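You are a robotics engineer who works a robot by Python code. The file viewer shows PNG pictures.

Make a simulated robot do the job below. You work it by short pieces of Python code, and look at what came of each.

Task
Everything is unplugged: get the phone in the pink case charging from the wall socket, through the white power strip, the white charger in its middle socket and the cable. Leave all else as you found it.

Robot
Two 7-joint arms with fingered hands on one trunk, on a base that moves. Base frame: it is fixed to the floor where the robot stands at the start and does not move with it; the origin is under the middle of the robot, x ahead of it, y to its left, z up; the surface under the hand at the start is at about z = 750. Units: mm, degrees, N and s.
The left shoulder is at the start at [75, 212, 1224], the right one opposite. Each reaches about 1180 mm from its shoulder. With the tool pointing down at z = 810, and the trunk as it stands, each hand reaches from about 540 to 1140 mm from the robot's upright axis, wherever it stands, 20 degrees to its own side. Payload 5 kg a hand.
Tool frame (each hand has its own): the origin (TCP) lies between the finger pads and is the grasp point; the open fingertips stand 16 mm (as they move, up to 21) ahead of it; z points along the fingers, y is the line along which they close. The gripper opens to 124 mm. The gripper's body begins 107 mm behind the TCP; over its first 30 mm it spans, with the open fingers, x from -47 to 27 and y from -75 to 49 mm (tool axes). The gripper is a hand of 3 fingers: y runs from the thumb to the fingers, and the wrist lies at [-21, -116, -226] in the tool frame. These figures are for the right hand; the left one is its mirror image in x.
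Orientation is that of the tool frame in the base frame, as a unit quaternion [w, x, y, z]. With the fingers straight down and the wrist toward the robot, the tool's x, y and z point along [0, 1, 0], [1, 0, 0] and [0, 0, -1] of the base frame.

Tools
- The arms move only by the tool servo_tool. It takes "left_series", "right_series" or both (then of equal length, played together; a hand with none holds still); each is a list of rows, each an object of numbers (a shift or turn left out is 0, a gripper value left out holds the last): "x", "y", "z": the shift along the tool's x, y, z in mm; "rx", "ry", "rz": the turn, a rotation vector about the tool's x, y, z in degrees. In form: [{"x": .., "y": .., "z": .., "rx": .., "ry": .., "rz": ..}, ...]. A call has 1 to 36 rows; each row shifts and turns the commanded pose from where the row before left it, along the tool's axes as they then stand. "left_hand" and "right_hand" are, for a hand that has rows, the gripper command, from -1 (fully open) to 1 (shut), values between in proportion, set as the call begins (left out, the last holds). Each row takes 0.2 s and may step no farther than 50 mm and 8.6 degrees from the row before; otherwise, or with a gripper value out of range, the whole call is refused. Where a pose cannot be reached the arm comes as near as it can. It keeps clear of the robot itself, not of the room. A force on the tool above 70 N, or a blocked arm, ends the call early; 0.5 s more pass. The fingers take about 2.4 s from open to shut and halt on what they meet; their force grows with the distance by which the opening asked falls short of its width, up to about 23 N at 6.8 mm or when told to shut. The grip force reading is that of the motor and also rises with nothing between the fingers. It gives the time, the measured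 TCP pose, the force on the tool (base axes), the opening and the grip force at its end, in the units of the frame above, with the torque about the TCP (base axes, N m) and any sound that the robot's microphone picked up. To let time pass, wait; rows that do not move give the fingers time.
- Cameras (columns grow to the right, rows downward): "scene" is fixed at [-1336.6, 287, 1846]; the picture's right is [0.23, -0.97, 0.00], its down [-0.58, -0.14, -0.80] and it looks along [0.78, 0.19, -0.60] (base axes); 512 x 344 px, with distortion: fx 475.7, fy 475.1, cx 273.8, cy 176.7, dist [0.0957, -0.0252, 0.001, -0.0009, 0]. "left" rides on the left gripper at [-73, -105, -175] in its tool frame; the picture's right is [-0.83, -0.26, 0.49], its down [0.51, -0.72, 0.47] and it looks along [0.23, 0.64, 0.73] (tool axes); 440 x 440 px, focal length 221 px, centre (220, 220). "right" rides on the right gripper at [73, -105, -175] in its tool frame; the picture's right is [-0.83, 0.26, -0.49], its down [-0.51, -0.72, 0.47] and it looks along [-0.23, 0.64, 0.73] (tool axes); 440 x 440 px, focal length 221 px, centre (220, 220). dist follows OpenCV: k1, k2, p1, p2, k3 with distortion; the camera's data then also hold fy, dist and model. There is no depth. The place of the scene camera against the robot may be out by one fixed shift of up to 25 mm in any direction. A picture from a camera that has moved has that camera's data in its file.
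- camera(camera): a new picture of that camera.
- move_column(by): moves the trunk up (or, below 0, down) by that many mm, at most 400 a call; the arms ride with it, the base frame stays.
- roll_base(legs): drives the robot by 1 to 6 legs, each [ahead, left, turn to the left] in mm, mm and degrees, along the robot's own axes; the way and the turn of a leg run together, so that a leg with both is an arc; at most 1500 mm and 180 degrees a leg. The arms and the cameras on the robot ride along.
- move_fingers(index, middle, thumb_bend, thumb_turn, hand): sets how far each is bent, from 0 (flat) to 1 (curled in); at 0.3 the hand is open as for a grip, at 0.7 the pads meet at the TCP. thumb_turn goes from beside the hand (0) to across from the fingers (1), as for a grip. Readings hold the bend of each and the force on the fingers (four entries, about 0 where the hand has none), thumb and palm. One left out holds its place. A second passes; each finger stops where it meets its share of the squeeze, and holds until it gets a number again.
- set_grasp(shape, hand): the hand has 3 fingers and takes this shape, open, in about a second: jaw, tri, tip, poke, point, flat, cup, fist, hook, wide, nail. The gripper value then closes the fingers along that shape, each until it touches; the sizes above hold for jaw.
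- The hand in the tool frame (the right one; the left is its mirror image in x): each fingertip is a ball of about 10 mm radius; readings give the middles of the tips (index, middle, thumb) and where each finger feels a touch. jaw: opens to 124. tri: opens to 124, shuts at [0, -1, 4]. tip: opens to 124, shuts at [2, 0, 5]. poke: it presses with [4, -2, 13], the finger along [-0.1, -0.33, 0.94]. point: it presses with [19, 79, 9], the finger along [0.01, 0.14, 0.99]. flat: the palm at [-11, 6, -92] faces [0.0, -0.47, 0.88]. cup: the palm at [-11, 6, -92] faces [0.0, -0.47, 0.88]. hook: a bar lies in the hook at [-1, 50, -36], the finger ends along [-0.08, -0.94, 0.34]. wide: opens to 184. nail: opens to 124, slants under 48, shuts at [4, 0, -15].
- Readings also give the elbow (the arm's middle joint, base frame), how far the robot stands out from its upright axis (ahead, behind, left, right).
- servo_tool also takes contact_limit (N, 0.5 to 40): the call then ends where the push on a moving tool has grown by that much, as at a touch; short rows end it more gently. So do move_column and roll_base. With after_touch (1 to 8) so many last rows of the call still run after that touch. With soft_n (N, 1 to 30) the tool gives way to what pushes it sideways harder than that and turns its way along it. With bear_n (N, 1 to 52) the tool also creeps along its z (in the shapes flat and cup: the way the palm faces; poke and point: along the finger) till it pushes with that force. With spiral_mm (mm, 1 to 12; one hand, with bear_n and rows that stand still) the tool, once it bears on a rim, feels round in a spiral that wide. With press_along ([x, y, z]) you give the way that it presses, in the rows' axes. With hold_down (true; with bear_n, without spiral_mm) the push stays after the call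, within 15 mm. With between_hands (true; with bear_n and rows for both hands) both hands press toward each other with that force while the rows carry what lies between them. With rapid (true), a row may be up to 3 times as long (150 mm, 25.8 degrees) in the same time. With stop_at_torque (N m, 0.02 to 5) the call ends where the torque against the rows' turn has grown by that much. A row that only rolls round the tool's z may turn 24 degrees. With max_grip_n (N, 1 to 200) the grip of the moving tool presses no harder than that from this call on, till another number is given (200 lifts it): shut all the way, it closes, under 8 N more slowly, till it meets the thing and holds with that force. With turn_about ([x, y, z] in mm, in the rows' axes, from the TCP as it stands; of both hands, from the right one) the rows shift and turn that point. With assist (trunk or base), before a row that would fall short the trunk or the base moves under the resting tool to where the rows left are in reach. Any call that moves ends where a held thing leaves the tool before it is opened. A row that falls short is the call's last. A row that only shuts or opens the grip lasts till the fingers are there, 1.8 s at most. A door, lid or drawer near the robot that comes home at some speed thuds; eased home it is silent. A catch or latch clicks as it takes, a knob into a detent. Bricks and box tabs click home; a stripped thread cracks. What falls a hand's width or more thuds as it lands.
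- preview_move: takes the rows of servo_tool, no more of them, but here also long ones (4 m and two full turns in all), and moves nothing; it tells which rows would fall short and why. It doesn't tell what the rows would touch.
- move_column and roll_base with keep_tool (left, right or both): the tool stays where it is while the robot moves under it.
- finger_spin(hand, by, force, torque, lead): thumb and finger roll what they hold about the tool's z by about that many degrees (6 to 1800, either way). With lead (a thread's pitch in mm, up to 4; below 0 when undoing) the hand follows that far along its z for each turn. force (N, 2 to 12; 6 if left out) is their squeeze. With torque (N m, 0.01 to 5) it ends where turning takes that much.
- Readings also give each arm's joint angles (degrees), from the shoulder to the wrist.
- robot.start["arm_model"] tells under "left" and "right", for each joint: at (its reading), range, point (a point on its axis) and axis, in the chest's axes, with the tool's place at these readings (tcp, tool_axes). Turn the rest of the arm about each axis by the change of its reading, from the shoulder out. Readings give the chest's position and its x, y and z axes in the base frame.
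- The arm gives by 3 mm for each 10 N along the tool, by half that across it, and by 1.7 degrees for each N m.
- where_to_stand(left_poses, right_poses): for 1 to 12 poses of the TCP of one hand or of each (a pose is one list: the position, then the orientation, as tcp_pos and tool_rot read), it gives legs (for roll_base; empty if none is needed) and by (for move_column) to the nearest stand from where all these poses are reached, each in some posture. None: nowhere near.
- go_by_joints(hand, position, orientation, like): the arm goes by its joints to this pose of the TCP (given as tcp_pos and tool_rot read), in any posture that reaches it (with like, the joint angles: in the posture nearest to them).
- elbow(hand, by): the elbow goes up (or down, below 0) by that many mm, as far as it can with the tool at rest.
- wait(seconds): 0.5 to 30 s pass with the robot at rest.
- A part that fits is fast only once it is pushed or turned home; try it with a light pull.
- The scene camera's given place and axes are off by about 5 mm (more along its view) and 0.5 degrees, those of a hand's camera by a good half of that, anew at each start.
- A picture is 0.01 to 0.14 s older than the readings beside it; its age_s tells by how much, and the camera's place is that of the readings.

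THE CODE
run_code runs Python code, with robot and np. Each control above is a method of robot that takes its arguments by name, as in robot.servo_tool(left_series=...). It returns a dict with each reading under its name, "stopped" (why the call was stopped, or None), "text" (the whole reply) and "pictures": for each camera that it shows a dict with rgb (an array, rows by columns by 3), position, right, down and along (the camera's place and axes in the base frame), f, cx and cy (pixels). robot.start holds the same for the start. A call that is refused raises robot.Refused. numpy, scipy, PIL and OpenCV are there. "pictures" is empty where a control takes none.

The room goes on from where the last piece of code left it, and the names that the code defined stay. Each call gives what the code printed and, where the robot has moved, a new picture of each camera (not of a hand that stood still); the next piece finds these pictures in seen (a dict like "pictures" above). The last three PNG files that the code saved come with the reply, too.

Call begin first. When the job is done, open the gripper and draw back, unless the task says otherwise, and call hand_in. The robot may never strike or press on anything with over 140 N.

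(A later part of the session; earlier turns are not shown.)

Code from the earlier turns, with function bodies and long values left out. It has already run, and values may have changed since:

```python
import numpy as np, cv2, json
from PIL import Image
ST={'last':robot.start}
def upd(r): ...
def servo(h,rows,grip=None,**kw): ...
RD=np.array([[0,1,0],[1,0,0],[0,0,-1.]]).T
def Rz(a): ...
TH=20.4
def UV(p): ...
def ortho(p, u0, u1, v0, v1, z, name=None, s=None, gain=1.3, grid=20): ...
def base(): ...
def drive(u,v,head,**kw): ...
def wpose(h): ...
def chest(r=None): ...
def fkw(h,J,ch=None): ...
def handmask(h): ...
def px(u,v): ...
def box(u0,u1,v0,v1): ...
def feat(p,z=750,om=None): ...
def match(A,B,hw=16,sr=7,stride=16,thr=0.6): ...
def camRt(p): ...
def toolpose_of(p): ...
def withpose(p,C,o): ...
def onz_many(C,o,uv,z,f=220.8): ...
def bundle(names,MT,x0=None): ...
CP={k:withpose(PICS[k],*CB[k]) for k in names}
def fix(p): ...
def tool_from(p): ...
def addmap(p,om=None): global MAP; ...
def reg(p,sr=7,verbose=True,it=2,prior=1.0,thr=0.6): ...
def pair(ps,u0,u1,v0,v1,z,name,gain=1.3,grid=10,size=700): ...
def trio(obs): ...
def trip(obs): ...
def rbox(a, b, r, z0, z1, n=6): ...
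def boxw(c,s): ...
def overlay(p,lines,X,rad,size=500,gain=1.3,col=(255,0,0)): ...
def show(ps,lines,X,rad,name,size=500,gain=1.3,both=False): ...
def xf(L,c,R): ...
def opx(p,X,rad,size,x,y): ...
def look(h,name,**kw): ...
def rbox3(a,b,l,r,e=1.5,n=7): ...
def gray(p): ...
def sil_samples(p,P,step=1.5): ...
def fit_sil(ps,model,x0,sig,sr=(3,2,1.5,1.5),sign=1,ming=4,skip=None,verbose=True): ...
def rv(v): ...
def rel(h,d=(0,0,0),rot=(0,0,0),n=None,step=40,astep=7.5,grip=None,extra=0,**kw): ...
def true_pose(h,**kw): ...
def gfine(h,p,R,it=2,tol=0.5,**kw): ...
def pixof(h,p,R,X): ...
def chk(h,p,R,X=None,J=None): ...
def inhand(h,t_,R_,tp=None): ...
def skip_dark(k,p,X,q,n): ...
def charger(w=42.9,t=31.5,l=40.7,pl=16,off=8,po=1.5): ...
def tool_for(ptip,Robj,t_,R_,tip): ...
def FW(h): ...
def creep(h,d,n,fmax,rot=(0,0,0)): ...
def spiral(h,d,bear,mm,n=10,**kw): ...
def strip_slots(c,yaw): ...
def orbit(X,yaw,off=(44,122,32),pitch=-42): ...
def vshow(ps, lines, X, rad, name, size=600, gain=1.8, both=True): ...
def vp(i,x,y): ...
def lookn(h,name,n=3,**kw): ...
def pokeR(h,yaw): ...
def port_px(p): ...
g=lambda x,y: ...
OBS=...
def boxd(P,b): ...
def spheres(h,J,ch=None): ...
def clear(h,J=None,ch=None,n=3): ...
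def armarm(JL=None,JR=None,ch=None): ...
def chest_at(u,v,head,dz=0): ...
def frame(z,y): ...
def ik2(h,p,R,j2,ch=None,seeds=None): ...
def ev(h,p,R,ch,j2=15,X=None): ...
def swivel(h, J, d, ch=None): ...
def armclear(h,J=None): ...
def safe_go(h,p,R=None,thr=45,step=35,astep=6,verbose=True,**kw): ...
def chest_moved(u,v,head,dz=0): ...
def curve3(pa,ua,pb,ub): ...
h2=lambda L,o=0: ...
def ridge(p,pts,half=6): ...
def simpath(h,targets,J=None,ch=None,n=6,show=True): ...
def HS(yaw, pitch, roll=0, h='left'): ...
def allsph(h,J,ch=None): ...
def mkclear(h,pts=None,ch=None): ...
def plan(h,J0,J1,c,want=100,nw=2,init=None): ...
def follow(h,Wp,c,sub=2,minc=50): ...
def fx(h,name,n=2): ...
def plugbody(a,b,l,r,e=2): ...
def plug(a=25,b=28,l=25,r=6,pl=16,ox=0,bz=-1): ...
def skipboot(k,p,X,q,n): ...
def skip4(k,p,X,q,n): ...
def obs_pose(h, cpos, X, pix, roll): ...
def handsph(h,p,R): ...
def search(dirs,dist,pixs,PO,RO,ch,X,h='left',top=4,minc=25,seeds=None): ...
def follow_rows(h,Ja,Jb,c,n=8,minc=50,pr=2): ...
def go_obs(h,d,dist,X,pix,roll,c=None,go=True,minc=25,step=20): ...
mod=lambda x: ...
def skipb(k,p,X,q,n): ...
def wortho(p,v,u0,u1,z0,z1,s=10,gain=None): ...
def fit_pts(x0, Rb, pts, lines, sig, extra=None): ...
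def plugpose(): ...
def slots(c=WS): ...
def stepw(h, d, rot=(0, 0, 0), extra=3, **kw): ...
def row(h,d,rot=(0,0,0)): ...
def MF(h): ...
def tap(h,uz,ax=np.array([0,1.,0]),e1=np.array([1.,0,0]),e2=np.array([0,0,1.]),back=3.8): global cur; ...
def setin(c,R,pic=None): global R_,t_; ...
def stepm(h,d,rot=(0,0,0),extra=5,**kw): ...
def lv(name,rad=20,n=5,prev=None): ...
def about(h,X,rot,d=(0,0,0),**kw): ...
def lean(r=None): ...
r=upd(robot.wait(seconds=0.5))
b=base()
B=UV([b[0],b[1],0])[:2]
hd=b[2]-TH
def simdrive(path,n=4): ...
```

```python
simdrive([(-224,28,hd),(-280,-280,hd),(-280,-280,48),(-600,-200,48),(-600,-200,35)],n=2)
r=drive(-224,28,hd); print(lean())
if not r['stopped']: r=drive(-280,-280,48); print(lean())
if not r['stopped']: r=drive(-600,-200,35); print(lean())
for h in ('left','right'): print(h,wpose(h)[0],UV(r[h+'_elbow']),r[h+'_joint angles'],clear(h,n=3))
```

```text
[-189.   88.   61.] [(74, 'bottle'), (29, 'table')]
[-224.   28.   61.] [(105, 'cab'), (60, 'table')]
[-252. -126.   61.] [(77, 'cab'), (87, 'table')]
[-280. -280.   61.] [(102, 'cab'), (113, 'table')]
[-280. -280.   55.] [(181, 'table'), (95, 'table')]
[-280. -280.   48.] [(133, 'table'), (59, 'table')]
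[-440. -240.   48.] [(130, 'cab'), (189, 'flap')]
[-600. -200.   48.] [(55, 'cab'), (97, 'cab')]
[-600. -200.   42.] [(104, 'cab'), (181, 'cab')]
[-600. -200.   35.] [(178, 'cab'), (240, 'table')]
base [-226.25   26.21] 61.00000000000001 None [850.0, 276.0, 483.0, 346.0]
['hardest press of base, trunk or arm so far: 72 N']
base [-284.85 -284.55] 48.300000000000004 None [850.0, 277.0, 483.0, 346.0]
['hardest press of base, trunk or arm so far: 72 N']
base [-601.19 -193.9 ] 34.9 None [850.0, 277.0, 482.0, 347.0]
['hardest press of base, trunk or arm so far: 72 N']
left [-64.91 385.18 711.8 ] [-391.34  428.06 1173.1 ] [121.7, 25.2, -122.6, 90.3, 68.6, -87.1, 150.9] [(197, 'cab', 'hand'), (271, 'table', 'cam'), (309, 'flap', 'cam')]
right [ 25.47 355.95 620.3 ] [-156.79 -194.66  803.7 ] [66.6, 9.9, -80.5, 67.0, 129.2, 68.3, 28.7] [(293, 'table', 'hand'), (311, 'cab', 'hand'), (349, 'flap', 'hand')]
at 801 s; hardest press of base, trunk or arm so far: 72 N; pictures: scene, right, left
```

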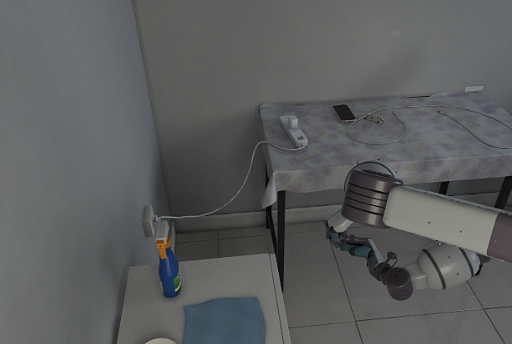

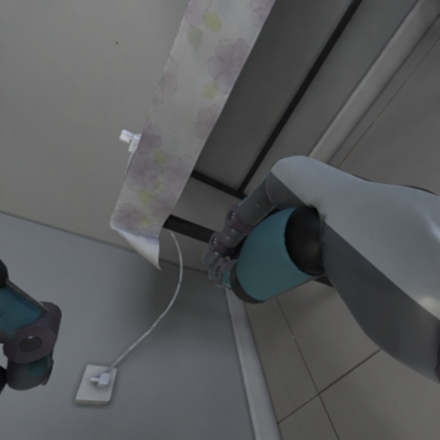

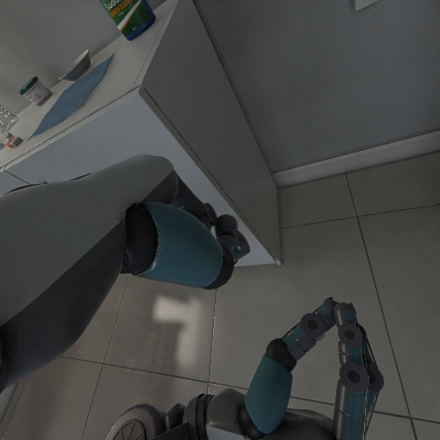

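```python
print(robot.start['left_joint angles'],robot.start['right_joint angles'],robot.start['trunk travel left (down, up)'],ST['last']['trunk travel left (down, up)'])
print(robot.start['chest position'],robot.start['chest axes'])
JLt=np.array([56,53,-2,116,53,-95,21.])
c=mkclear('left')
WpL=plan('left',ST['last']['left_joint angles'],JLt,c,want=120,nw=2)
```

```text
[5.1, 41.1, 27.8, 143.8, 44.2, -86.6, 18.9] [65.3, 7.9, -27.2, 118.7, 7.7, -114.8, 30.7] [-419.0, 144.0] [-381.0, 182.0]
[58.0, 0.1, 1233.9] [[0.8802, 0.0, -0.4746], [0.0, 1.0, 0.0], [0.4746, 0.0, 0.8802]]
[ 122.   25. -123.   90.   69.  -87.  151.] [-63. 384. 712.] elb [-388.  425. 1174.] 52 8
[ 122.   29. -109.   92.   66.  -88.  140.] [  1. 368. 811.] elb [-409.  438. 1187.] 118 8
[123.  32. -96.  93.  64. -90. 130.] [ 44. 368. 930.] elb [-433.  451. 1201.] 236 8
[124.  35. -83.  94.  62. -91. 119.] [  60.  384. 1063.] elb [-459.  463. 1214.] 351 3
[125.  39. -70.  95.  60. -92. 108.] [  45.  410. 1200.] elb [-488.  474. 1227.] 360 3
[116.  41. -61.  98.  59. -93.  97.] [  23.  411. 1162.] elb [-503.  481. 1173.] 307 3
[108.  42. -53. 101.  58. -93.  86.] [  -5.  420. 1126.] elb [-524.  483. 1123.] 258 3
[ 99.  44. -44. 103.  57. -93.  75.] [ -40.  435. 1093.] elb [-551.  481. 1077.] 216 3
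[ 90.  46. -36. 106.  57. -94.  65.] [ -80.  454. 1061.] elb [-583.  475. 1036.] 181 3
[ 82.  48. -27. 108.  56. -94.  54.] [-125.  476. 1031.] elb [-620.  467. 1001.] 156 3
[ 73.  49. -19. 111.  55. -94.  43.] [-176.  499. 1003.] elb [-659.  455.  974.] 141 3
[ 65.  51. -10. 113.  54. -95.  32.] [-231.  523.  980.] elb [-701.  442.  953.] 136 3
[ 56.  53.  -2. 116.  53. -95.  21.] [-289.  545.  963.] elb [-744.  427.  941.] 127 3
at 801 s; hardest press of base, trunk or arm so far: 72 N; pictures: none, as the robot has not moved
```

```python
r=drive(-680,-230,25); print(lean())
c=mkclear('left')
ok=follow('left',WpL,c,sub=2,minc=60); print(ok,lean())
```

```text
base [-676.26 -234.8 ] 24.700000000000003 None [850.0, 276.0, 482.0, 346.0]
['hardest press of base, trunk or arm so far: 72 N']
[121.  32. -92.  93.  62. -92. 128.] dev 4.0 [ 53. 211. 932.] [-404.  377. 1182.] 240 8 None
[132.  40. -79.  95.  65. -87. 111.] dev 10.0 [  62.  254. 1197.] [-469.  412. 1263.] 410 8 None
[113.  45. -61. 101.  62. -88.  89.] dev 8.0 [  14.  271. 1125.] [-500.  435. 1157.] 306 3 None
[100.  53. -50. 106.  63. -85.  69.] dev 14.0 [ -53.  320. 1064.] [-572.  455. 1100.] 246 3 None
[ 77.  54. -26. 111.  59. -90.  46.] dev 7.0 [-140.  381. 1005.] [-645.  440. 1008.] 178 3 None
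[ 58.  62. -10. 116.  58. -87.  26.] dev 9.0 [-244.  443.  961.] [-746.  435.  996.] 172 3 None
True ['hardest press of base, trunk or arm so far: 72 N']
at 814 s; hardest press of base, trunk or arm so far: 72 N; pictures: scene, right, left
```

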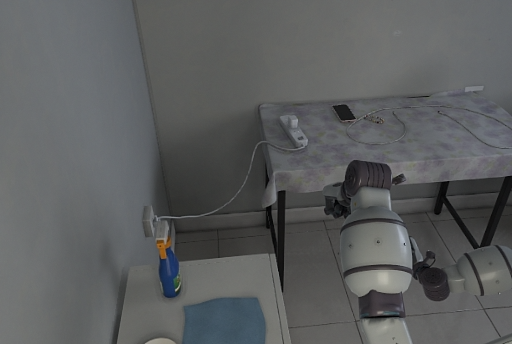

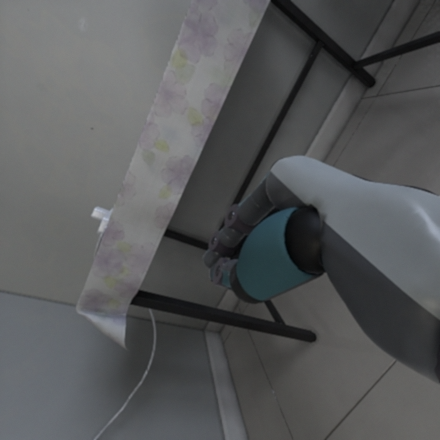

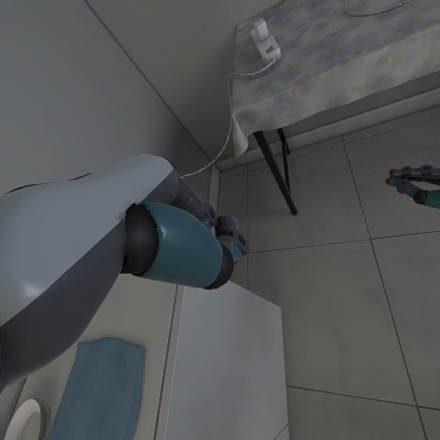

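```python
def Rpl(yaw,h='right'):
    # tool z down, plug pointing along yaw; right: plug = -x ; left: plug=+x
    d=np.array([np.cos(np.radians(yaw)),np.sin(np.radians(yaw)),0]); x=-d if h=='right' else d; z=np.array([0,0,-1.]); return np.c_[x,np.cross(z,x),z]
ch=chest_moved(-130,60,0,38)
print(UV(ch[0]))
for nm,p,R in (('B',(661,-257,745),Rpl(28)),('A',(680,-47,745),Rpl(0)),('phone',(620,175,748),Rpl(4)),('park',(400,-300,950),Rpl(45))):
    for j2 in (20,45):
        J,e,a=ik2('right',p,R,j2,ch,seeds=([50,j2,-20,80,40,-80,60],)); print(nm,J.round(),round(e,1),round(a,1),fkw('right',J,ch)[2][3].round(),clear('right',J,ch))
```

```text
[ -64.93   67.1  1234.  ]
B [  76.   23.  -15.   56.   62. -114. -109.] 0.0 0.0 [ 293. -323.  938.] [(45, 'bwall', 'fore'), (63, 'table', 'hand'), (786, 'flap', 'upper')]
B [ 103.   41.  -89.   56.  121.  -84. -110.] 0.1 0.0 [ 319. -429. 1103.] [(45, 'bwall', 'fore'), (63, 'table', 'hand'), (792, 'cab', 'upper')]
A [ 73.  20. -30.  71.  69. -88. -67.] 0.0 0.0 [ 282. -292.  908.] [(62, 'table', 'hand'), (78, 'bwall', 'fore'), (632, 'leg', 'hand')]
A [102.  35. -90.  71. 114. -56. -68.] 0.1 0.0 [ 342. -392. 1091.] [(63, 'table', 'hand'), (78, 'bwall', 'fore'), (632, 'leg', 'hand')]
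phone [ 93.  20. -77.  76.  91. -60. -48.] 0.0 0.0 [ 364. -275. 1015.] [(65, 'table', 'hand'), (130, 'bwall', 'fore'), (423, 'leg', 'hand')]
phone [101.  21. -90.  76. 101. -51. -49.] 0.3 0.0 [ 385. -282. 1068.] [(66, 'table', 'hand'), (130, 'bwall', 'fore'), (423, 'leg', 'hand')]
park [  65.   60.  -25.  110.  110. -114.  -89.] 0.4 0.1 [ 120. -553. 1037.] [(264, 'table', 'elbow'), (282, 'bwall', 'fore'), (792, 'cab', 'upper')]
park [ 161.   -6.  146.  109. -141.  -75.  168.] 0.7 0.1 [ 339. -118. 1506.] [(267, 'table', 'hand'), (283, 'bwall', 'fore'), (792, 'cab', 'upper')]
at 814 s; hardest press of base, trunk or arm so far: 72 N; pictures: none, as the robot has not moved
```

```python
b=base(); B=UV([b[0],b[1],0]); hd=b[2]-TH
pt=B+Rz(hd)@np.array([620,-200,980.]); Rt=Rz(hd)@Rpl(45)
Jt,e,a=ik2('right',pt,Rt,30,seeds=([50,30,-40,100,70,-80,-40],)); print(Jt.round(),e,a,fkw('right',Jt)[2][3])
c=mkclear('right')
WpR=plan('right',ST['last']['right_joint angles'],Jt,c,want=130,nw=2)
```

```text
[  87.   42.  -39.  102.  110. -114.  -73.] 0.12988797433719582 0.011809109366308869 [ -95.29 -527.33 1003.59]
[ 67.  10. -81.  67. 129.  68.  29.] [ 36. 203. 619.] elb [-238. -312.  802.] 231 0
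[ 68.  13. -77.  70. 128.  53.  20.] [ 47. 243. 650.] elb [-218. -328.  814.] 214 0
[ 70.  15. -74.  73. 126.  38.  12.] [ 45. 272. 688.] elb [-200. -344.  828.] 206 0
[ 72.  18. -70.  76. 124.  23.   3.] [ 33. 288. 730.] elb [-182. -361.  842.] 204 0
[ 74.  21. -67.  79. 123.   8.  -5.] [ 14. 288. 771.] elb [-166. -378.  857.] 214 0
[ 75.  23. -63.  81. 121.  -8. -14.] [ -9. 272. 810.] elb [-152. -395.  874.] 233 0
[ 77.  26. -60.  84. 119. -23. -22.] [-32. 241. 843.] elb [-139. -413.  891.] 239 8
[ 79.  29. -56.  87. 118. -38. -31.] [-50. 197. 870.] elb [-127. -432.  909.] 247 0
[ 80.  31. -53.  90. 116. -53. -39.] [-63. 140. 892.] elb [-117. -450.  927.] 269 0
[ 82.  34. -50.  93. 115. -68. -48.] [-66.  75. 910.] elb [-109. -469.  946.] 302 0
[ 84.  37. -46.  96. 113. -84. -56.] [-61.   2. 929.] elb [-103. -488.  965.] 342 0
[ 86.  39. -43.  99. 111. -99. -65.] [-48. -76. 951.] elb [ -98. -508.  984.] 361 0
[  87.   42.  -39.  102.  110. -114.  -73.] [ -29. -157.  980.] elb [ -95. -527. 1004.] 364 0
at 814 s; hardest press of base, trunk or arm so far: 72 N; pictures: none, as the robot has not moved
```

```python
J0=np.array(ST['last']['right_joint angles']); Jm=J0+(Jt-J0)*0.8
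ok=follow_rows('right',J0,Jm,c,n=12,minc=90,pr=2); print(ok,lean())
```

```text
[ 76.  15. -86.  71. 131.  49.  21.] [ 46. 263. 671.] 2 [-178. -327.  856.] 211 0 None
[ 85.  21. -91.  76. 125.  32.  19.] [ 28. 287. 739.] 2 [-124. -353.  920.] 205 0 None
[ 93.  26. -93.  81.  91.  15.  39.] [ -5. 278. 808.] 3 [ -84. -384.  982.] 230 0 None
[ 116.   28. -119.   85.   56.   28.   70.] [-37. 225. 856.] 4 [ -43. -381. 1136.] 238 0 None
[ 131.   30. -130.   90.   30.   37.   78.] [-63. 141. 896.] 1 [ -39. -406. 1238.] 272 0 None
[ 138.   38. -127.   95.   -4.   50.   85.] [-65.  30. 926.] 1 [ -56. -473. 1281.] 330 0 None
True ['hardest press of base, trunk or arm so far: 72 N']
at 827 s; hardest press of base, trunk or arm so far: 72 N; pictures: scene, right
```

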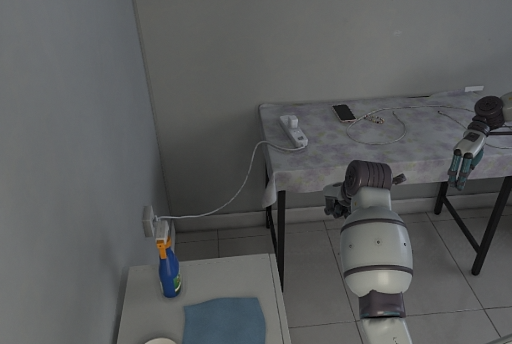

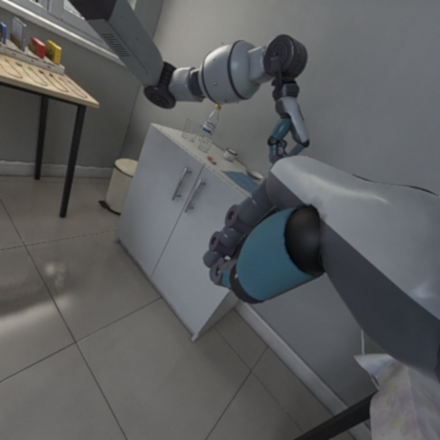

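```python
safe_go('right',pt,Rt,thr=90)
print(lean())
simdrive([(-500,-100,10),(-300,30,0),(-130,60,0)],n=3)
for h in ('left','right'): print(h,wpose(h)[0],UV(ST['last'][h+'_elbow']),ST['last'][h+'_joint angles'])
```

```text
right uvz [ -25.76 -155.04  980.1 ] F [-0.05 -0.41  0.2 ] M [-0.03, 0.01, -0.02] w 0.1 g 23.5 stop: None
    err [3.65 2.38 0.1 ] [-0.3   0.11  0.14] J [144.5, 49.3, -120.8, 100.7, -39.1, 78.3, 81.5] elbow [ -91.3  -565.65 1310.  ]
    clear [(414, 'table', 'hand'), (690, 'bwall', 'fore'), (761, 'flap', 'hand')] worst arm 359 arm-arm (299, 'upper', 'upper')
['hardest press of base, trunk or arm so far: 72 N']
[-617. -190.   20.] [(141, 'cab'), (311, 'table')]
[-559. -145.   15.] [(122, 'cab'), (271, 'table')]
[-500. -100.   10.] [(112, 'cab'), (239, 'table')]
[-433.  -57.    7.] [(110, 'cab'), (212, 'table')]
[-367.  -13.    3.] [(110, 'cab'), (198, 'table')]
[-300.   30.    0.] [(128, 'cab'), (196, 'table')]
[-243.   40.    0.] [(157, 'cab'), (196, 'table')]
[-187.   50.    0.] [(178, 'table'), (196, 'table')]
[-130.   60.    0.] [(178, 'table'), (188, 'bwall')]
left [-241.09  445.05  960.7 ] [-740.8   433.08  994.3 ] [57.3, 61.3, -9.6, 115.9, 57.9, -87.3, 26.3]
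right [ -25.76 -155.04  980.1 ] [ -91.3  -565.65 1310.  ] [144.5, 49.3, -120.8, 100.7, -39.1, 78.3, 81.5]
at 831 s; hardest press of base, trunk or arm so far: 72 N; pictures: scene, right
```

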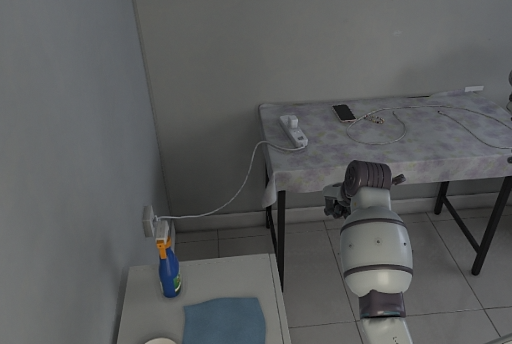

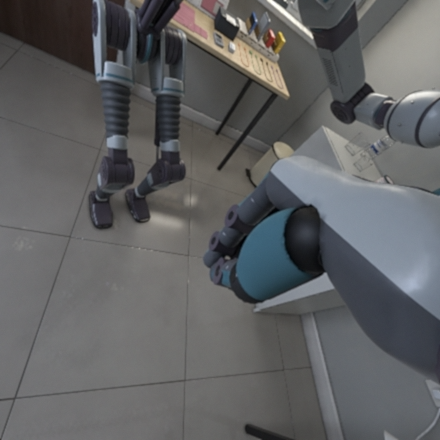

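```python
path=[(-676,-200,0),(-300,-130,0),(-130,60,0)]
simdrive(path,n=2)
for q in path:
    r=drive(*q); print(lean())
    if r['stopped']: break
for h in ('left','right'): print(h,wpose(h)[0],UV(ST['last'][h+'_elbow']),ST['last'][h+'_joint angles'],clear(h))
```

```text
[-676. -217.   12.] [(160, 'cab'), (358, 'table')]
[-676. -200.    0.] [(169, 'cab'), (381, 'table')]
[-488. -165.    0.] [(148, 'cab'), (246, 'table')]
[-300. -130.    0.] [(147, 'cab'), (196, 'table')]
[-215.  -35.    0.] [(176, 'cab'), (196, 'table')]
[-130.   60.    0.] [(178, 'table'), (188, 'bwall')]
base [-679.45 -194.03] 0.0 None [788.0, 276.0, 724.0, 648.0]
['hardest press of base, trunk or arm so far: 72 N']
base [-297.23 -127.92] 0.10000000000000142 None [789.0, 275.0, 724.0, 649.0]
['hardest press of base, trunk or arm so far: 72 N']
base [-129.01   64.2 ] -0.09999999999999787 None [789.0, 275.0, 724.0, 648.0]
['hardest press of base, trunk or arm so far: 72 N']
left [546.23 493.66 961.5 ] [ 84.67 691.56 997.3 ] [57.2, 61.3, -9.6, 116.0, 57.7, -87.2, 26.4] [(233, 'flap', 'elbow'), (237, 'cab', 'elbow'), (254, 'bwall', 'hand')]
right [ 495.22 -142.13  979.8 ] [ 267.11 -490.68 1306.3 ] [144.5, 49.3, -120.8, 100.7, -39.1, 78.3, 81.5] [(188, 'bwall', 'fore'), (297, 'table', 'hand'), (734, 'leg', 'hand')]
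at 839 s; hardest press of base, trunk or arm so far: 72 N; pictures: scene, right, left
```

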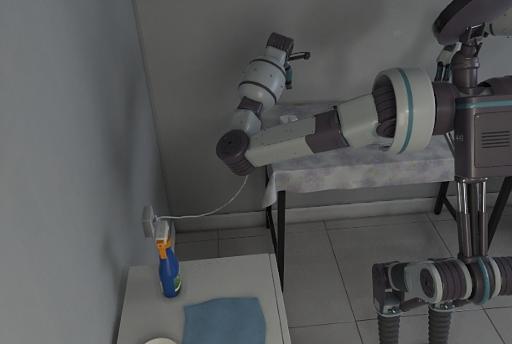

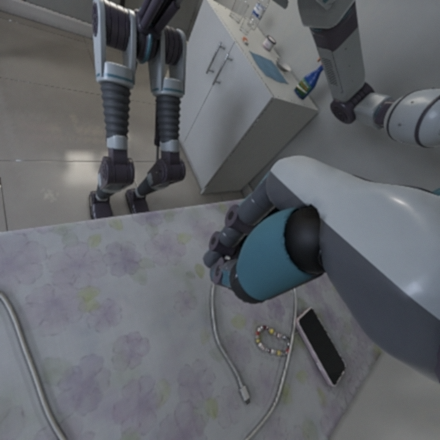

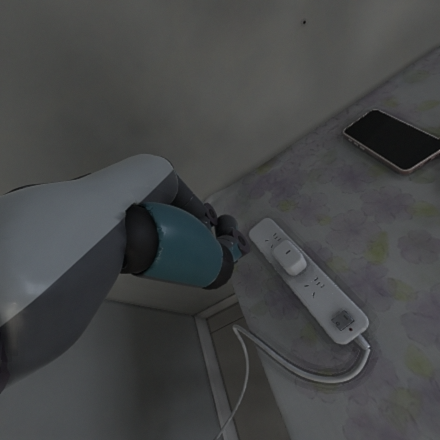

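```python
r=safe_go('left',(540,430,900),RD,thr=70)
r=safe_go('right',(560,-120,900),Rpl(-20),thr=70)
a=lookn('left','z1l',sr=12,prior=3); b=lookn('right','z1r',sr=12,prior=3)
A=ortho(a,380,840,150,600,750,s=2,gain=2.2,grid=50); Bm=ortho(b,380,840,-380,260,750,s=2,gain=1.5,grid=50)
Image.fromarray(A).save('a.png'); Image.fromarray(Bm).save('b.png')
```

```text
left uvz [541.33 428.27 899.9 ] F [ 0.51  0.24 -0.2 ] M [0.02, 0.02, 0.01] w 0.0 g 0.1 stop: None
    err [ 1.33 -1.73 -0.1 ] [ 0.22 -0.12  0.12] J [52.5, 56.9, -14.0, 122.1, 46.2, -84.1, 33.8] elbow [ 81.27 667.22 950.6 ]
    clear [(197, 'flap', 'elbow'), (212, 'cab', 'elbow'), (217, 'table', 'hand')] worst arm 197 arm-arm (299, 'upper', 'upper')
right uvz [ 559.35 -119.15  898.3 ] F [-0.39 -0.18  0.5 ] M [-0.03, 0.0, 0.05] w 0.1 g 22.9 stop: None
    err [-0.65  0.85 -1.7 ] [ 0.22 -0.08  0.06] J [142.1, 54.8, -126.5, 108.2, -61.2, 35.6, 144.0] elbow [ 239.04 -521.42 1277.3 ]
    clear [(216, 'table', 'hand'), (227, 'bwall', 'hand'), (704, 'leg', 'hand')] worst arm 191 arm-arm (299, 'upper', 'upper')
reg n 220 med 0.1 d [0.35, -0.62, 0.55, 0.11, -0.01, 0.04]
reg n 238 med 0.11 d [-0.22, -0.97, 0.04, -0.01, 0.09, 0.02]
at 846 s; hardest press of base, trunk or arm so far: 72 N; pictures: scene, right, left, a.png, b.png
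```

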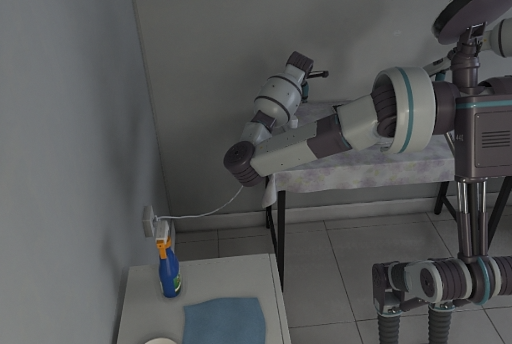

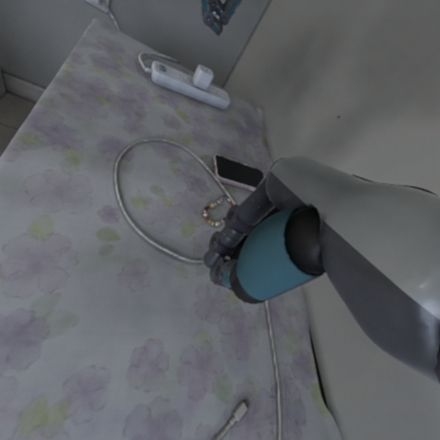

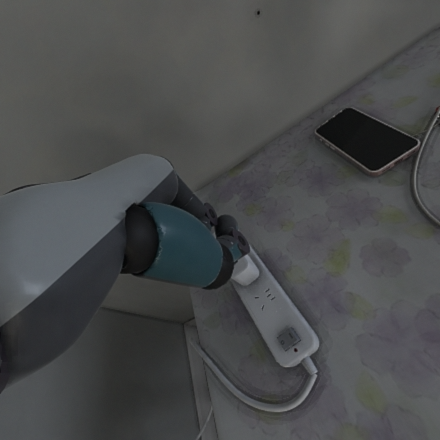

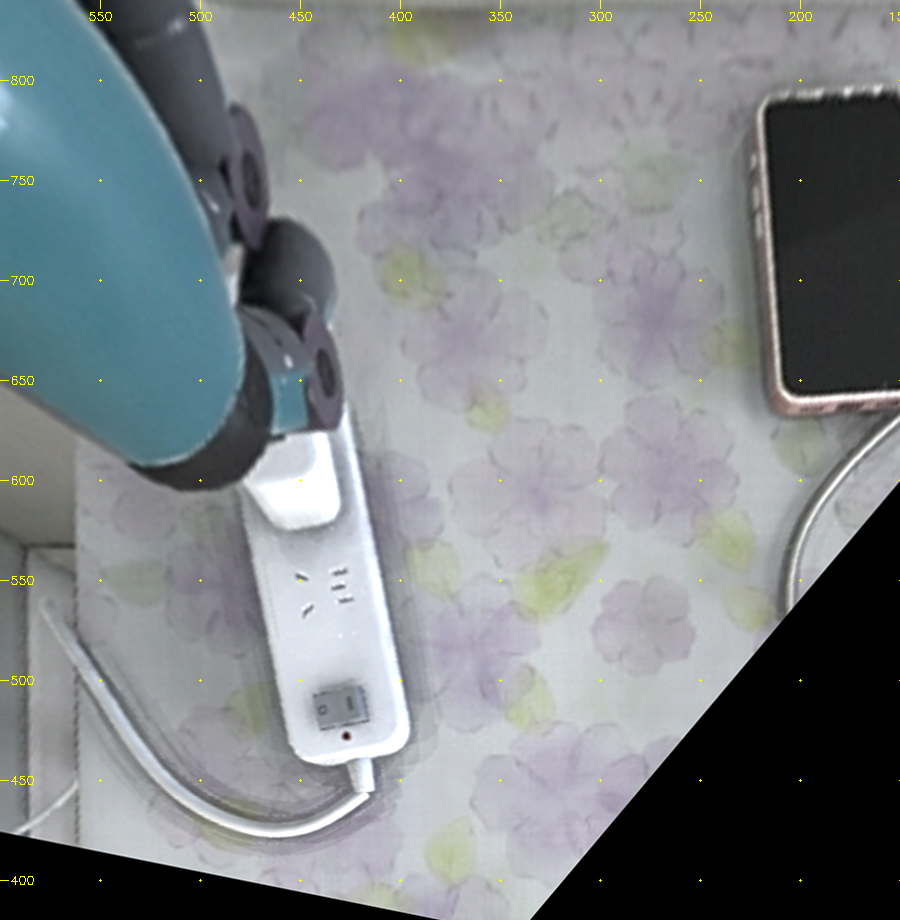

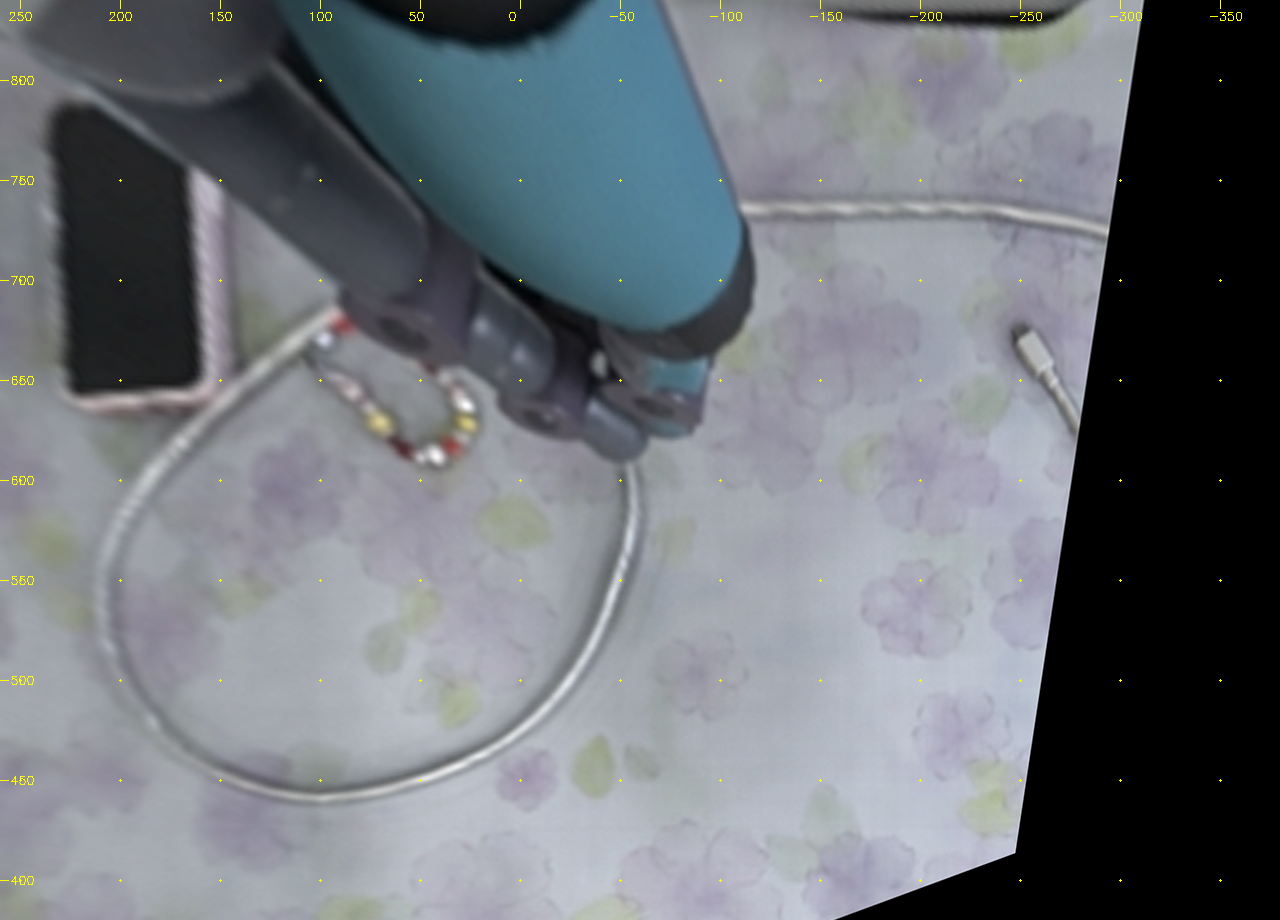

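```python
print([k for k in CP.keys()][-80:])
CH=np.array([584,439,800.])
for yaw in (28,-52):
    p,R=orbit(CH,yaw); print(p); simpath('left',[(p+[0,0,60],R),(p,R)])
```

```text
['t9', 'k19', 'm5', 'm8', 'm11', 'a1', 'a2', 'b1', 'b2', 'd0', 'd1', 'd2', 'd3', 'd4', 'd5', 'd6', 'd7', 'd7r', 'd8', 'd8r', 'e1', 'e1b', 'e2', 'e3', 'e4', 'e5', 'e6', 'e7', 'e8', 'e8l', 'u1', 'u2', 'e9', 'w1', 'w1r', 'w2', 'w2r', 'w3', 'w3r', 'w4', 'w5', 'w6', 'x0', 'x1', 'x1r', 'y1l', 'y1r', 'y2l', 'y2r', 'y3l', 'y3r', 'y4l', 'y4r', 'y5l', 'y5r', 'y6l', 'y6r', 'y7l', 'y7r', 'y8l', 'y9l', 'y10l', 'y11l', 'y11r', 'y12l', 'y12r', 'y13l', 'y13r', 'y14l', 'y14r', 'y15l', 'y15r', 'y16l', 'y16r', 'y17l', 'y17r', 'y18l', 'y18r', 'z1l', 'z1r']
[543.56 562.23 832.  ]
[543.56 562.23 892.  ] [ 21.  43.   7. 128. -14. -59.  57.] err 0.0 elb [-75. 604. 844.] worst (23, 'cab', 'elbow')
[543.56 562.23 832.  ] [ 18.  39.   5. 123. -20. -53.  59.] err 0.0 elb [-94. 577. 822.] worst (2, 'cab', 'elbow')
[698.33 500.22 832.  ]
[698.33 500.22 892.  ] [ 59.  39.   4.  74. 105. -71. -67.] err 0.0 elb [155. 579. 882.] worst (91, 'flap', 'elbow')
[698.33 500.22 832.  ] [ 57.  37.   4.  69. 105. -71. -74.] err 0.0 elb [151. 564. 866.] worst (71, 'flap', 'fore')
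at 846 s; hardest press of base, trunk or arm so far: 72 N; pictures: none, as the robot has not moved
```

```python
r=safe_go('left',(590,520,860),RD,thr=60,step=25); a=lookn('left','z2l',4)
p,R=orbit(CH,-52)
r=safe_go('left',p+[0,0,50],R,thr=60,step=25,astep=5); b=lookn('left','z3l',4)
r=safe_go('left',p,R,thr=50,step=15,astep=5); c3=lookn('left','z4l',4)
print(lean())
Rc0=Rz(11)@np.array([[1,0,0],[0,-1,0],[0,0,-1.]])
def chpose(x): return x[:3],rv(x[3:6])@Rc0
vshow([a,b,c3],xf(charger(),(583.7,439.2,801.5),Rc0),CH,42,'a.png',size=500,gain=None)
```

```text
left uvz [589.6  519.03 859.3 ] F [-0.49  0.4  -0.3 ] M [-0.02, -0.02, -0.03] w 0.0 g 0.2 stop: None
    err [-0.4  -0.97 -0.7 ] [-0.41 -0.01  0.12] J [50.8, 58.0, -12.2, 108.5, 49.8, -74.2, 22.8] elbow [ 70.98 675.42 957.5 ]
    clear [(176, 'table', 'hand'), (194, 'flap', 'fore'), (207, 'cab', 'elbow')] worst arm 195 arm-arm (299, 'upper', 'upper')
reg n 243 med 0.13 d [0.57, 0.07, 0.04, 0.05, 0.07, -0.1]
left uvz [698.05 498.23 882.2 ] F [-0.53 -0.55  0.4 ] M [0.02, 0.0, -0.01] w 0.0 g 0.1 stop: None
    err [-0.28 -1.99  0.2 ] [ 0.42 -0.16 -0.24] J [58.4, 41.4, -0.2, 73.2, 108.7, -68.2, -69.4] elbow [150.52 590.36 891.9 ]
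    clear [(98, 'flap', 'fore'), (112, 'table', 'fore'), (140, 'bwall', 'hand')] worst arm 99 arm-arm (299, 'upper', 'upper')
reg n 161 med 0.08 d [1.97, 0.41, 0.5, -0.11, 0.17, -0.32]
left uvz [697.42 499.42 830.6 ] F [-0.7  -0.17 -0.2 ] M [0.0, 0.0, -0.01] w 0.0 g 0.1 stop: None
    err [-0.91 -0.8  -1.4 ] [-0.23 -0.05 -0.31] J [57.0, 39.0, 0.4, 69.1, 108.9, -68.8, -74.8] elbow [147.75 576.02 873.3 ]
    clear [(78, 'flap', 'fore'), (84, 'table', 'fore'), (137, 'leg', 'fore')] worst arm 78 arm-arm (299, 'upper', 'upper')
reg n 120 med 0.12 d [0.85, 1.08, 0.22, 0.02, 0.12, -0.14]
['hardest press of base, trunk or arm so far: 72 N']
at 858 s; hardest press of base, trunk or arm so far: 72 N; pictures: scene, left, a.png
```

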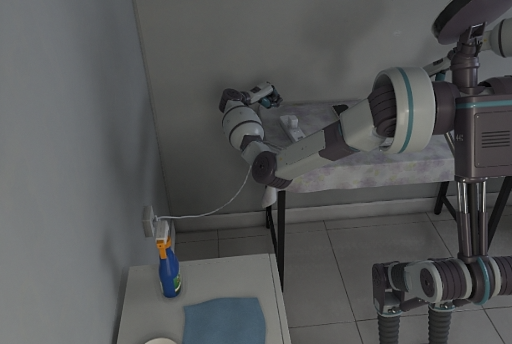

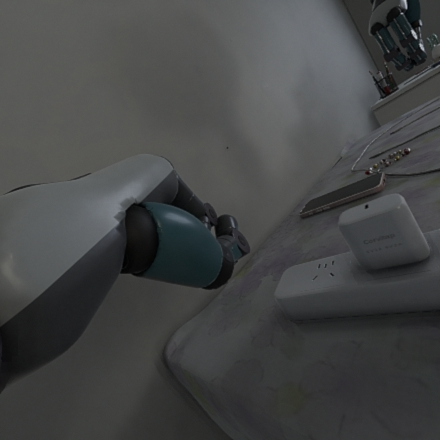

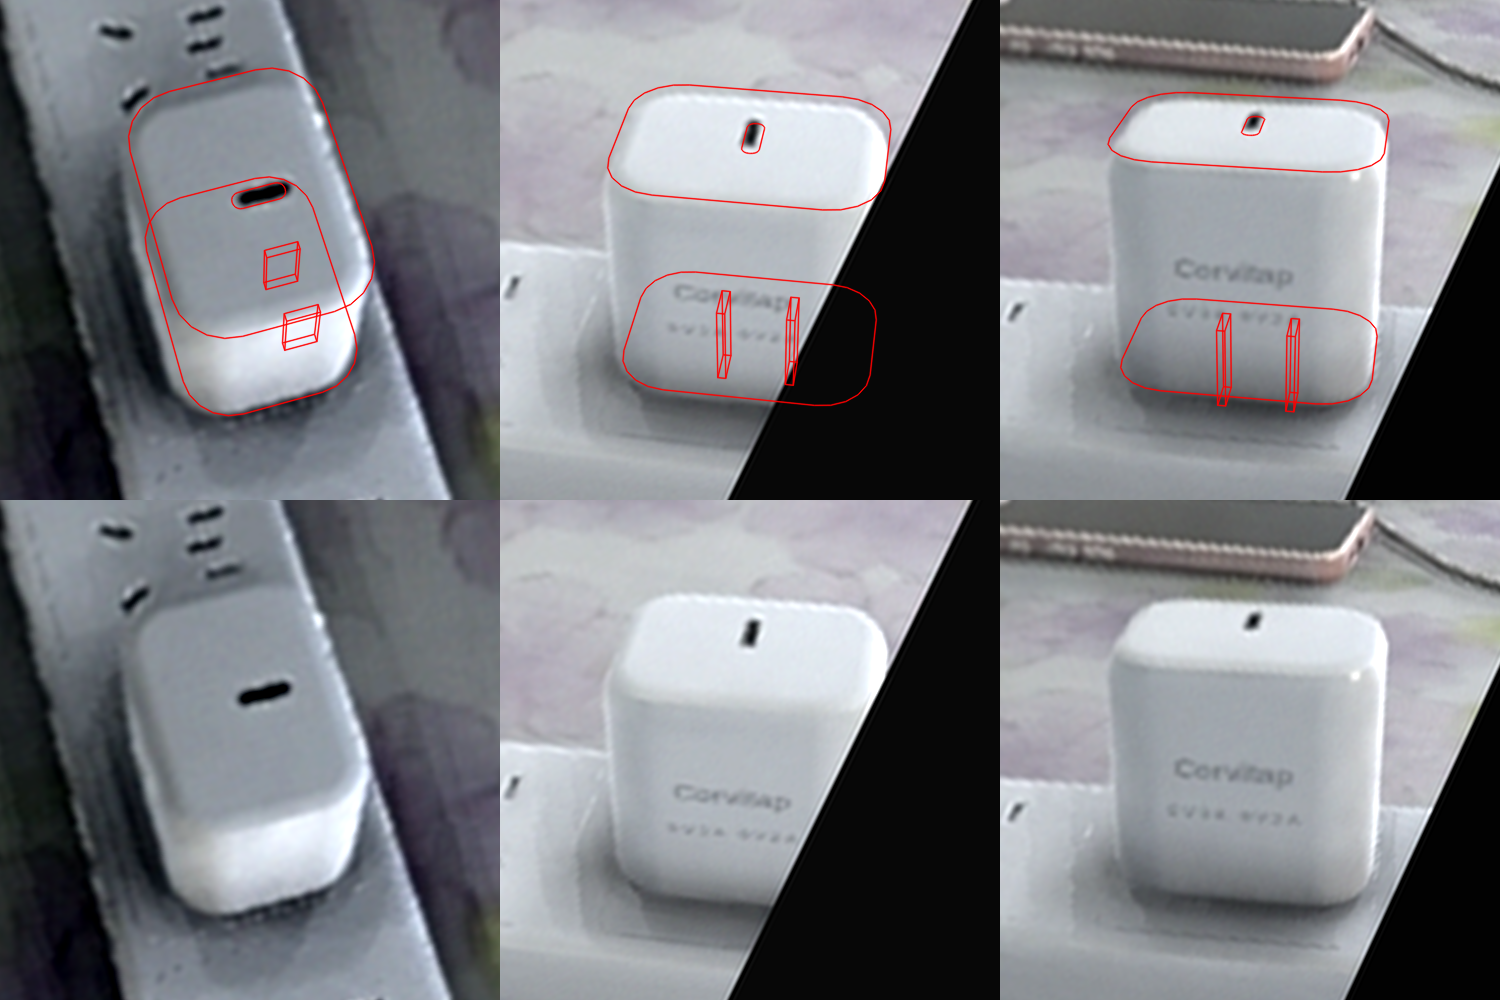

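```python
Up=Rz(11)@np.array([1.,0,0]); Vp=Rz(11)@np.array([0,1.,0])
Rp_=Rz(-79)@RD; pc=np.array([583.7,439.2,0])+4*Up
simpath('left',[(np.array([660,490,900.]),Rz(-60)@RD),(pc+[0,0,870],Rp_),(pc+[0,0,835],Rp_)])
r=safe_go('left',wpose('left')[0]+[0,0,60],None,thr=50,step=20)
r=safe_go('left',(640,480,900),Rz(-70)@RD,thr=60,step=25,astep=5)
r=upd(robot.set_grasp(shape='tri',hand='left')); r=servo('left',[{}]*12,0.97); print(r['left_fingertips'])
r=safe_go('left',pc+[0,0,852],Rp_,thr=60,step=20,astep=5)
gfine('left',pc+[0,0,846],Rp_)
vshow([ST['picleft']],xf(charger(),(583.7,439.2,801.5),Rc0),CH+[0,0,20],60,'a.png',size=600,gain=None,both=False); print(lean(),clear('left'))
```

```text
[660. 490. 900.] [ 76.  49. -23.  81.  84. -87. -48.] err 0.0 elb [201. 628. 986.] worst (99, 'flap', 'fore')
[587.63 439.96 870.  ] [ 69.  51. -23.  90.  91. -91. -58.] err 0.0 elb [170. 637. 966.] worst (141, 'bwall', 'hand')
[587.63 439.96 835.  ] [ 67.  50. -23.  89.  90. -89. -60.] err 0.0 elb [163. 633. 955.] worst (153, 'flap', 'elbow')
left uvz [697.45 500.05 891.  ] F [-0.15  0.16  1.4 ] M [-0.01, 0.03, 0.02] w 0.0 g 0.0 stop: None
    err [0.02 0.63 0.4 ] [ 0.15  0.02 -0.03] J [58.9, 42.0, -0.3, 73.5, 109.2, -68.2, -68.4] elbow [149.86 593.17 890.  ]
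    clear [(101, 'flap', 'fore'), (117, 'table', 'fore'), (141, 'bwall', 'hand')] worst arm 86 arm-arm (299, 'upper', 'upper')
left uvz [641.7  481.84 902.2 ] F [0.02 0.63 1.1 ] M [-0.01, 0.0, -0.02] w 0.0 g 0.1 stop: None
    err [1.7  1.84 2.2 ] [0.12 0.23 0.1 ] J [76.7, 49.8, -24.6, 80.8, 88.7, -90.9, -55.0] elbow [199.55 632.4  991.6 ]
    clear [(145, 'bwall', 'hand'), (176, 'flap', 'elbow'), (193, 'table', 'elbow')] worst arm 113 arm-arm (299, 'upper', 'upper')
[[-12.0, 4.3, 4.0], [12.8, 3.8, 4.1], [-0.2, -7.2, 2.0]]
left uvz [586.51 438.14 850.9 ] F [-0.16 -0.15 -0.4 ] M [-0.01, -0.02, -0.01] w 0.0 g 13.6 stop: None
    err [-1.12 -1.82 -1.1 ] [-0.24 -0.1   0.18] J [68.4, 51.7, -24.7, 89.6, 91.8, -88.6, -59.0] elbow [163.08 641.06 967.8 ]
    clear [(163, 'flap', 'elbow'), (169, 'table', 'hand'), (195, 'bwall', 'fore')] worst arm 162 arm-arm (299, 'upper', 'upper')
fine: left over [0.24, 0.29, 0.21] [-0.33, 0.02, -0.13]
['hardest press of base, trunk or arm so far: 72 N'] [(161, 'flap', 'elbow'), (163, 'table', 'hand'), (193, 'bwall', 'fore')]
at 877 s; hardest press of base, trunk or arm so far: 72 N; pictures: scene, left, a.png
```

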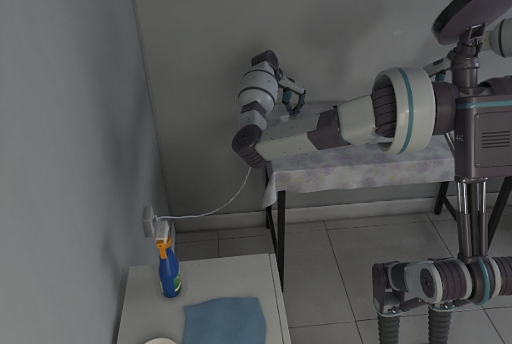

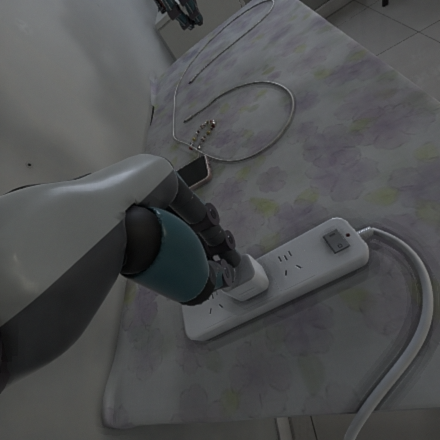

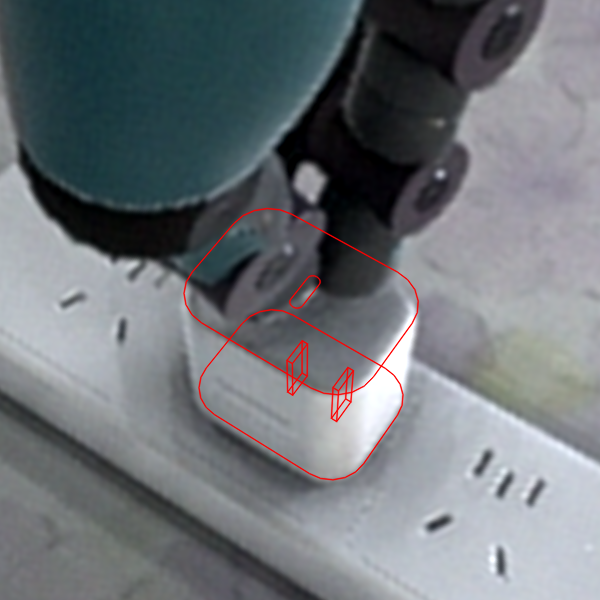

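```python
F=stepm('left',2*Vp-1*Up+[0,0,-5],extra=3)
for i in range(20):
    F=stepm('left',(np.clip(F[0]*0.15,-0.3,0.3) if F[2]>5 else 0,np.clip(F[1]*0.15,-0.3,0.3) if F[2]>5 else 0,-1.5),extra=3)
    if F[2]>35 or np.hypot(F[0],F[1])>6: break
r=ST['last']; print(r['left_fingertips'],r['left_finger forces'],lean())
a=lookn('left','z5l',3)
F=stepm('left',(0,0,8),extra=2); F=stepm('left',(0,0,10),extra=2); r=rel('left',(0,0,30),step=15)
vshow([ST['picleft'],a],xf(charger(),(583.7,439.2,801.5),Rc0),CH+[0,0,10],45,'a.png',size=600,gain=None,both=False)
```

```text
[585.87 440.72 839.9 ] F [ 0.12  0.41 -0.56] M [0.01, -0.03, -0.01] 0.0  
[587.18 441.09 838.3 ] F [-0.32  0.03 -0.35] M [-0.01, 0.01, 0.0] 0.0  
[586.52 441.33 838.1 ] F [0.32 0.35 1.3 ] M [0.06, 0.02, 0.0] 0.0  
[586.58 442.06 838.2 ] F [0.55 0.39 3.63] M [-0.01, 0.01, 0.0] 0.0  
[586.65 442.25 838.1 ] F [0.49 0.5  5.9 ] M [-0.02, 0.02, -0.04] 0.0  
[586.97 441.38 838.5 ] F [-0.52  0.63  9.34] M [0.01, 0.06, -0.01] 0.0  
[586.85 441.64 838.6 ] F [-0.27 -0.05 11.38] M [-0.03, 0.1, 0.01] 0.0  
[586.67 441.17 838.5 ] F [ 0.02  0.63 13.36] M [0.04, 0.11, -0.01] 0.0  
[586.71 441.26 838.4 ] F [-0.16 -0.09 16.81] M [-0.03, 0.13, 0.0] 0.0  
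[586.74 441.36 838.4 ] F [-0.2  -0.32 18.38] M [-0.01, 0.11, 0.0] 0.0  
[586.7  440.95 838.2 ] F [ 0.63  0.41 20.59] M [0.06, 0.13, -0.01] 0.0  
[586.77 441.14 838.1 ] F [ 0.41 -0.17 24.14] M [0.04, 0.14, 0.01] 0.0  
[586.67 441.17 838.3 ] F [ 0.22 -0.27 26.23] M [0.01, 0.14, -0.03] 0.0  
[587.14 441.   838.2 ] F [-0.98 -0.49 28.73] M [0.15, 0.15, 0.04] 0.0  
[586.96 441.07 838.1 ] F [-0.22  0.12 31.93] M [0.07, 0.16, -0.01] 0.0  
[586.86 441.1  838.1 ] F [ 0.18  0.28 35.1 ] M [0.07, 0.21, 0.0] 0.0  
[[-12.4, 3.5, 3.6], [12.8, 3.8, 4.1], [0.2, -6.0, 1.8]] [23.9, 0.1, 0.1, 0.0, 36.2, 0.1] ['hardest press of base, trunk or arm so far: 72 N']
reg n 280 med 0.13 d [0.1, 0.55, 0.63, 0.25, 0.1, 0.0]
[586.9  441.19 838.2 ] F [ 0.04 -0.85 22.27] M [0.06, 0.11, 0.02] 0.0  
[585.83 442.34 838.5 ] F [-0.54 -0.79  4.2 ] M [0.0, 0.06, -0.01] 0.0
at 894 s; hardest press of base, trunk or arm so far: 72 N; pictures: scene, left, a.png
```

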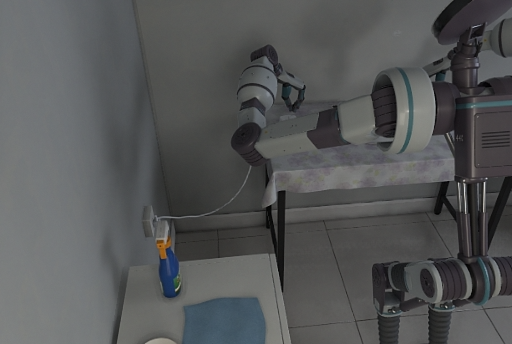

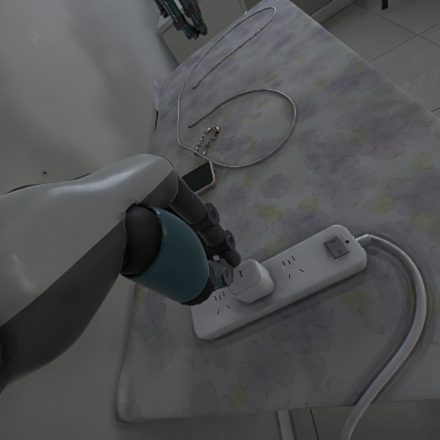

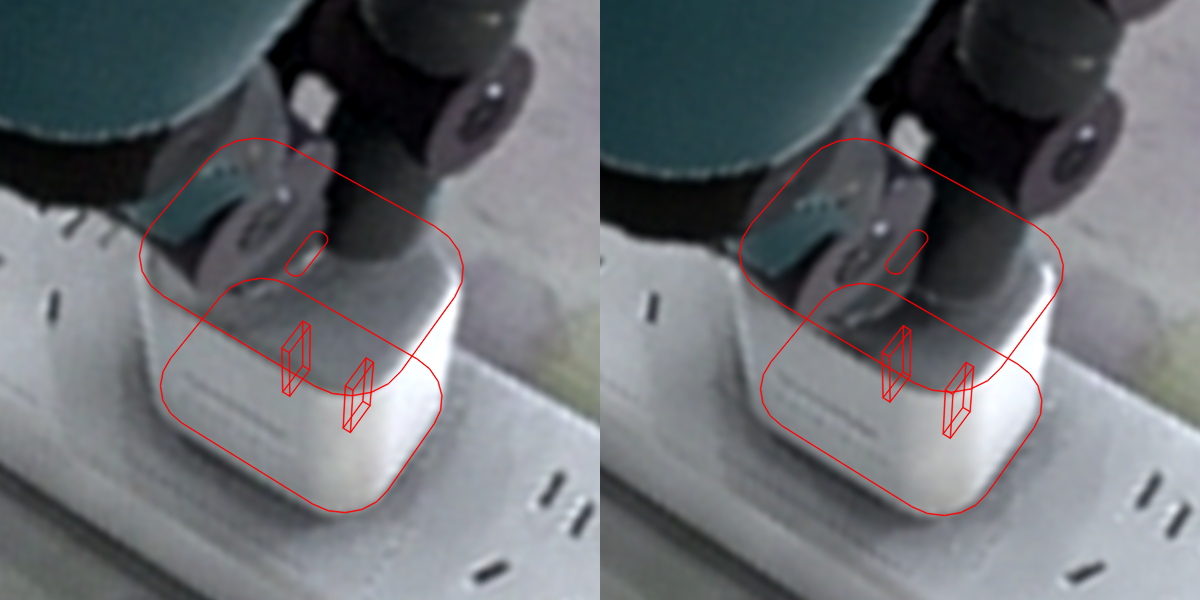

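```python
OBS['strip']=([455,390,750],[710,495,783]); OBS['charger']=([558,420,750],[610,460,824])
PO,RO=allsph('right',ST['last']['right_joint angles']); 
search({'front':-Up+[0,0,0.16],'back':Up+[0,0,0.2],'right':-Vp+[0,0,0.2]},150,[(370,220),(330,330),(380,120),(220,380)],PO[2:],RO[2:],chest(),np.array([584,436,785.]),minc=8,top=3,seeds=[[50,45,-20,100,60,-70,0]])
```

```text
front 0
back 5
right 24
   21 68 (330, 330) 270 [648. 502. 844.] z [-0.29, 0.92, -0.26] y [0.94, 0.32, 0.07] [  74.   35.  -53.   89.  -28. -111.   12.] [245. 525. 907.]
   19 60 (330, 330) 255 [627. 501. 861.] z [-0.27, 0.92, -0.29] y [0.88, 0.36, 0.32] [  70.   35.  -50.   93.  -39. -113.   20.] [227. 525. 890.]
   14 9 (380, 120) 345 [685. 474. 902.] z [-0.24, 0.77, 0.59] y [0.57, 0.61, -0.56] [ 66.   5. -15.  64. -85. -92. -62.] [256. 306. 821.]
at 894 s; hardest press of base, trunk or arm so far: 72 N; pictures: none, as the robot has not moved
```

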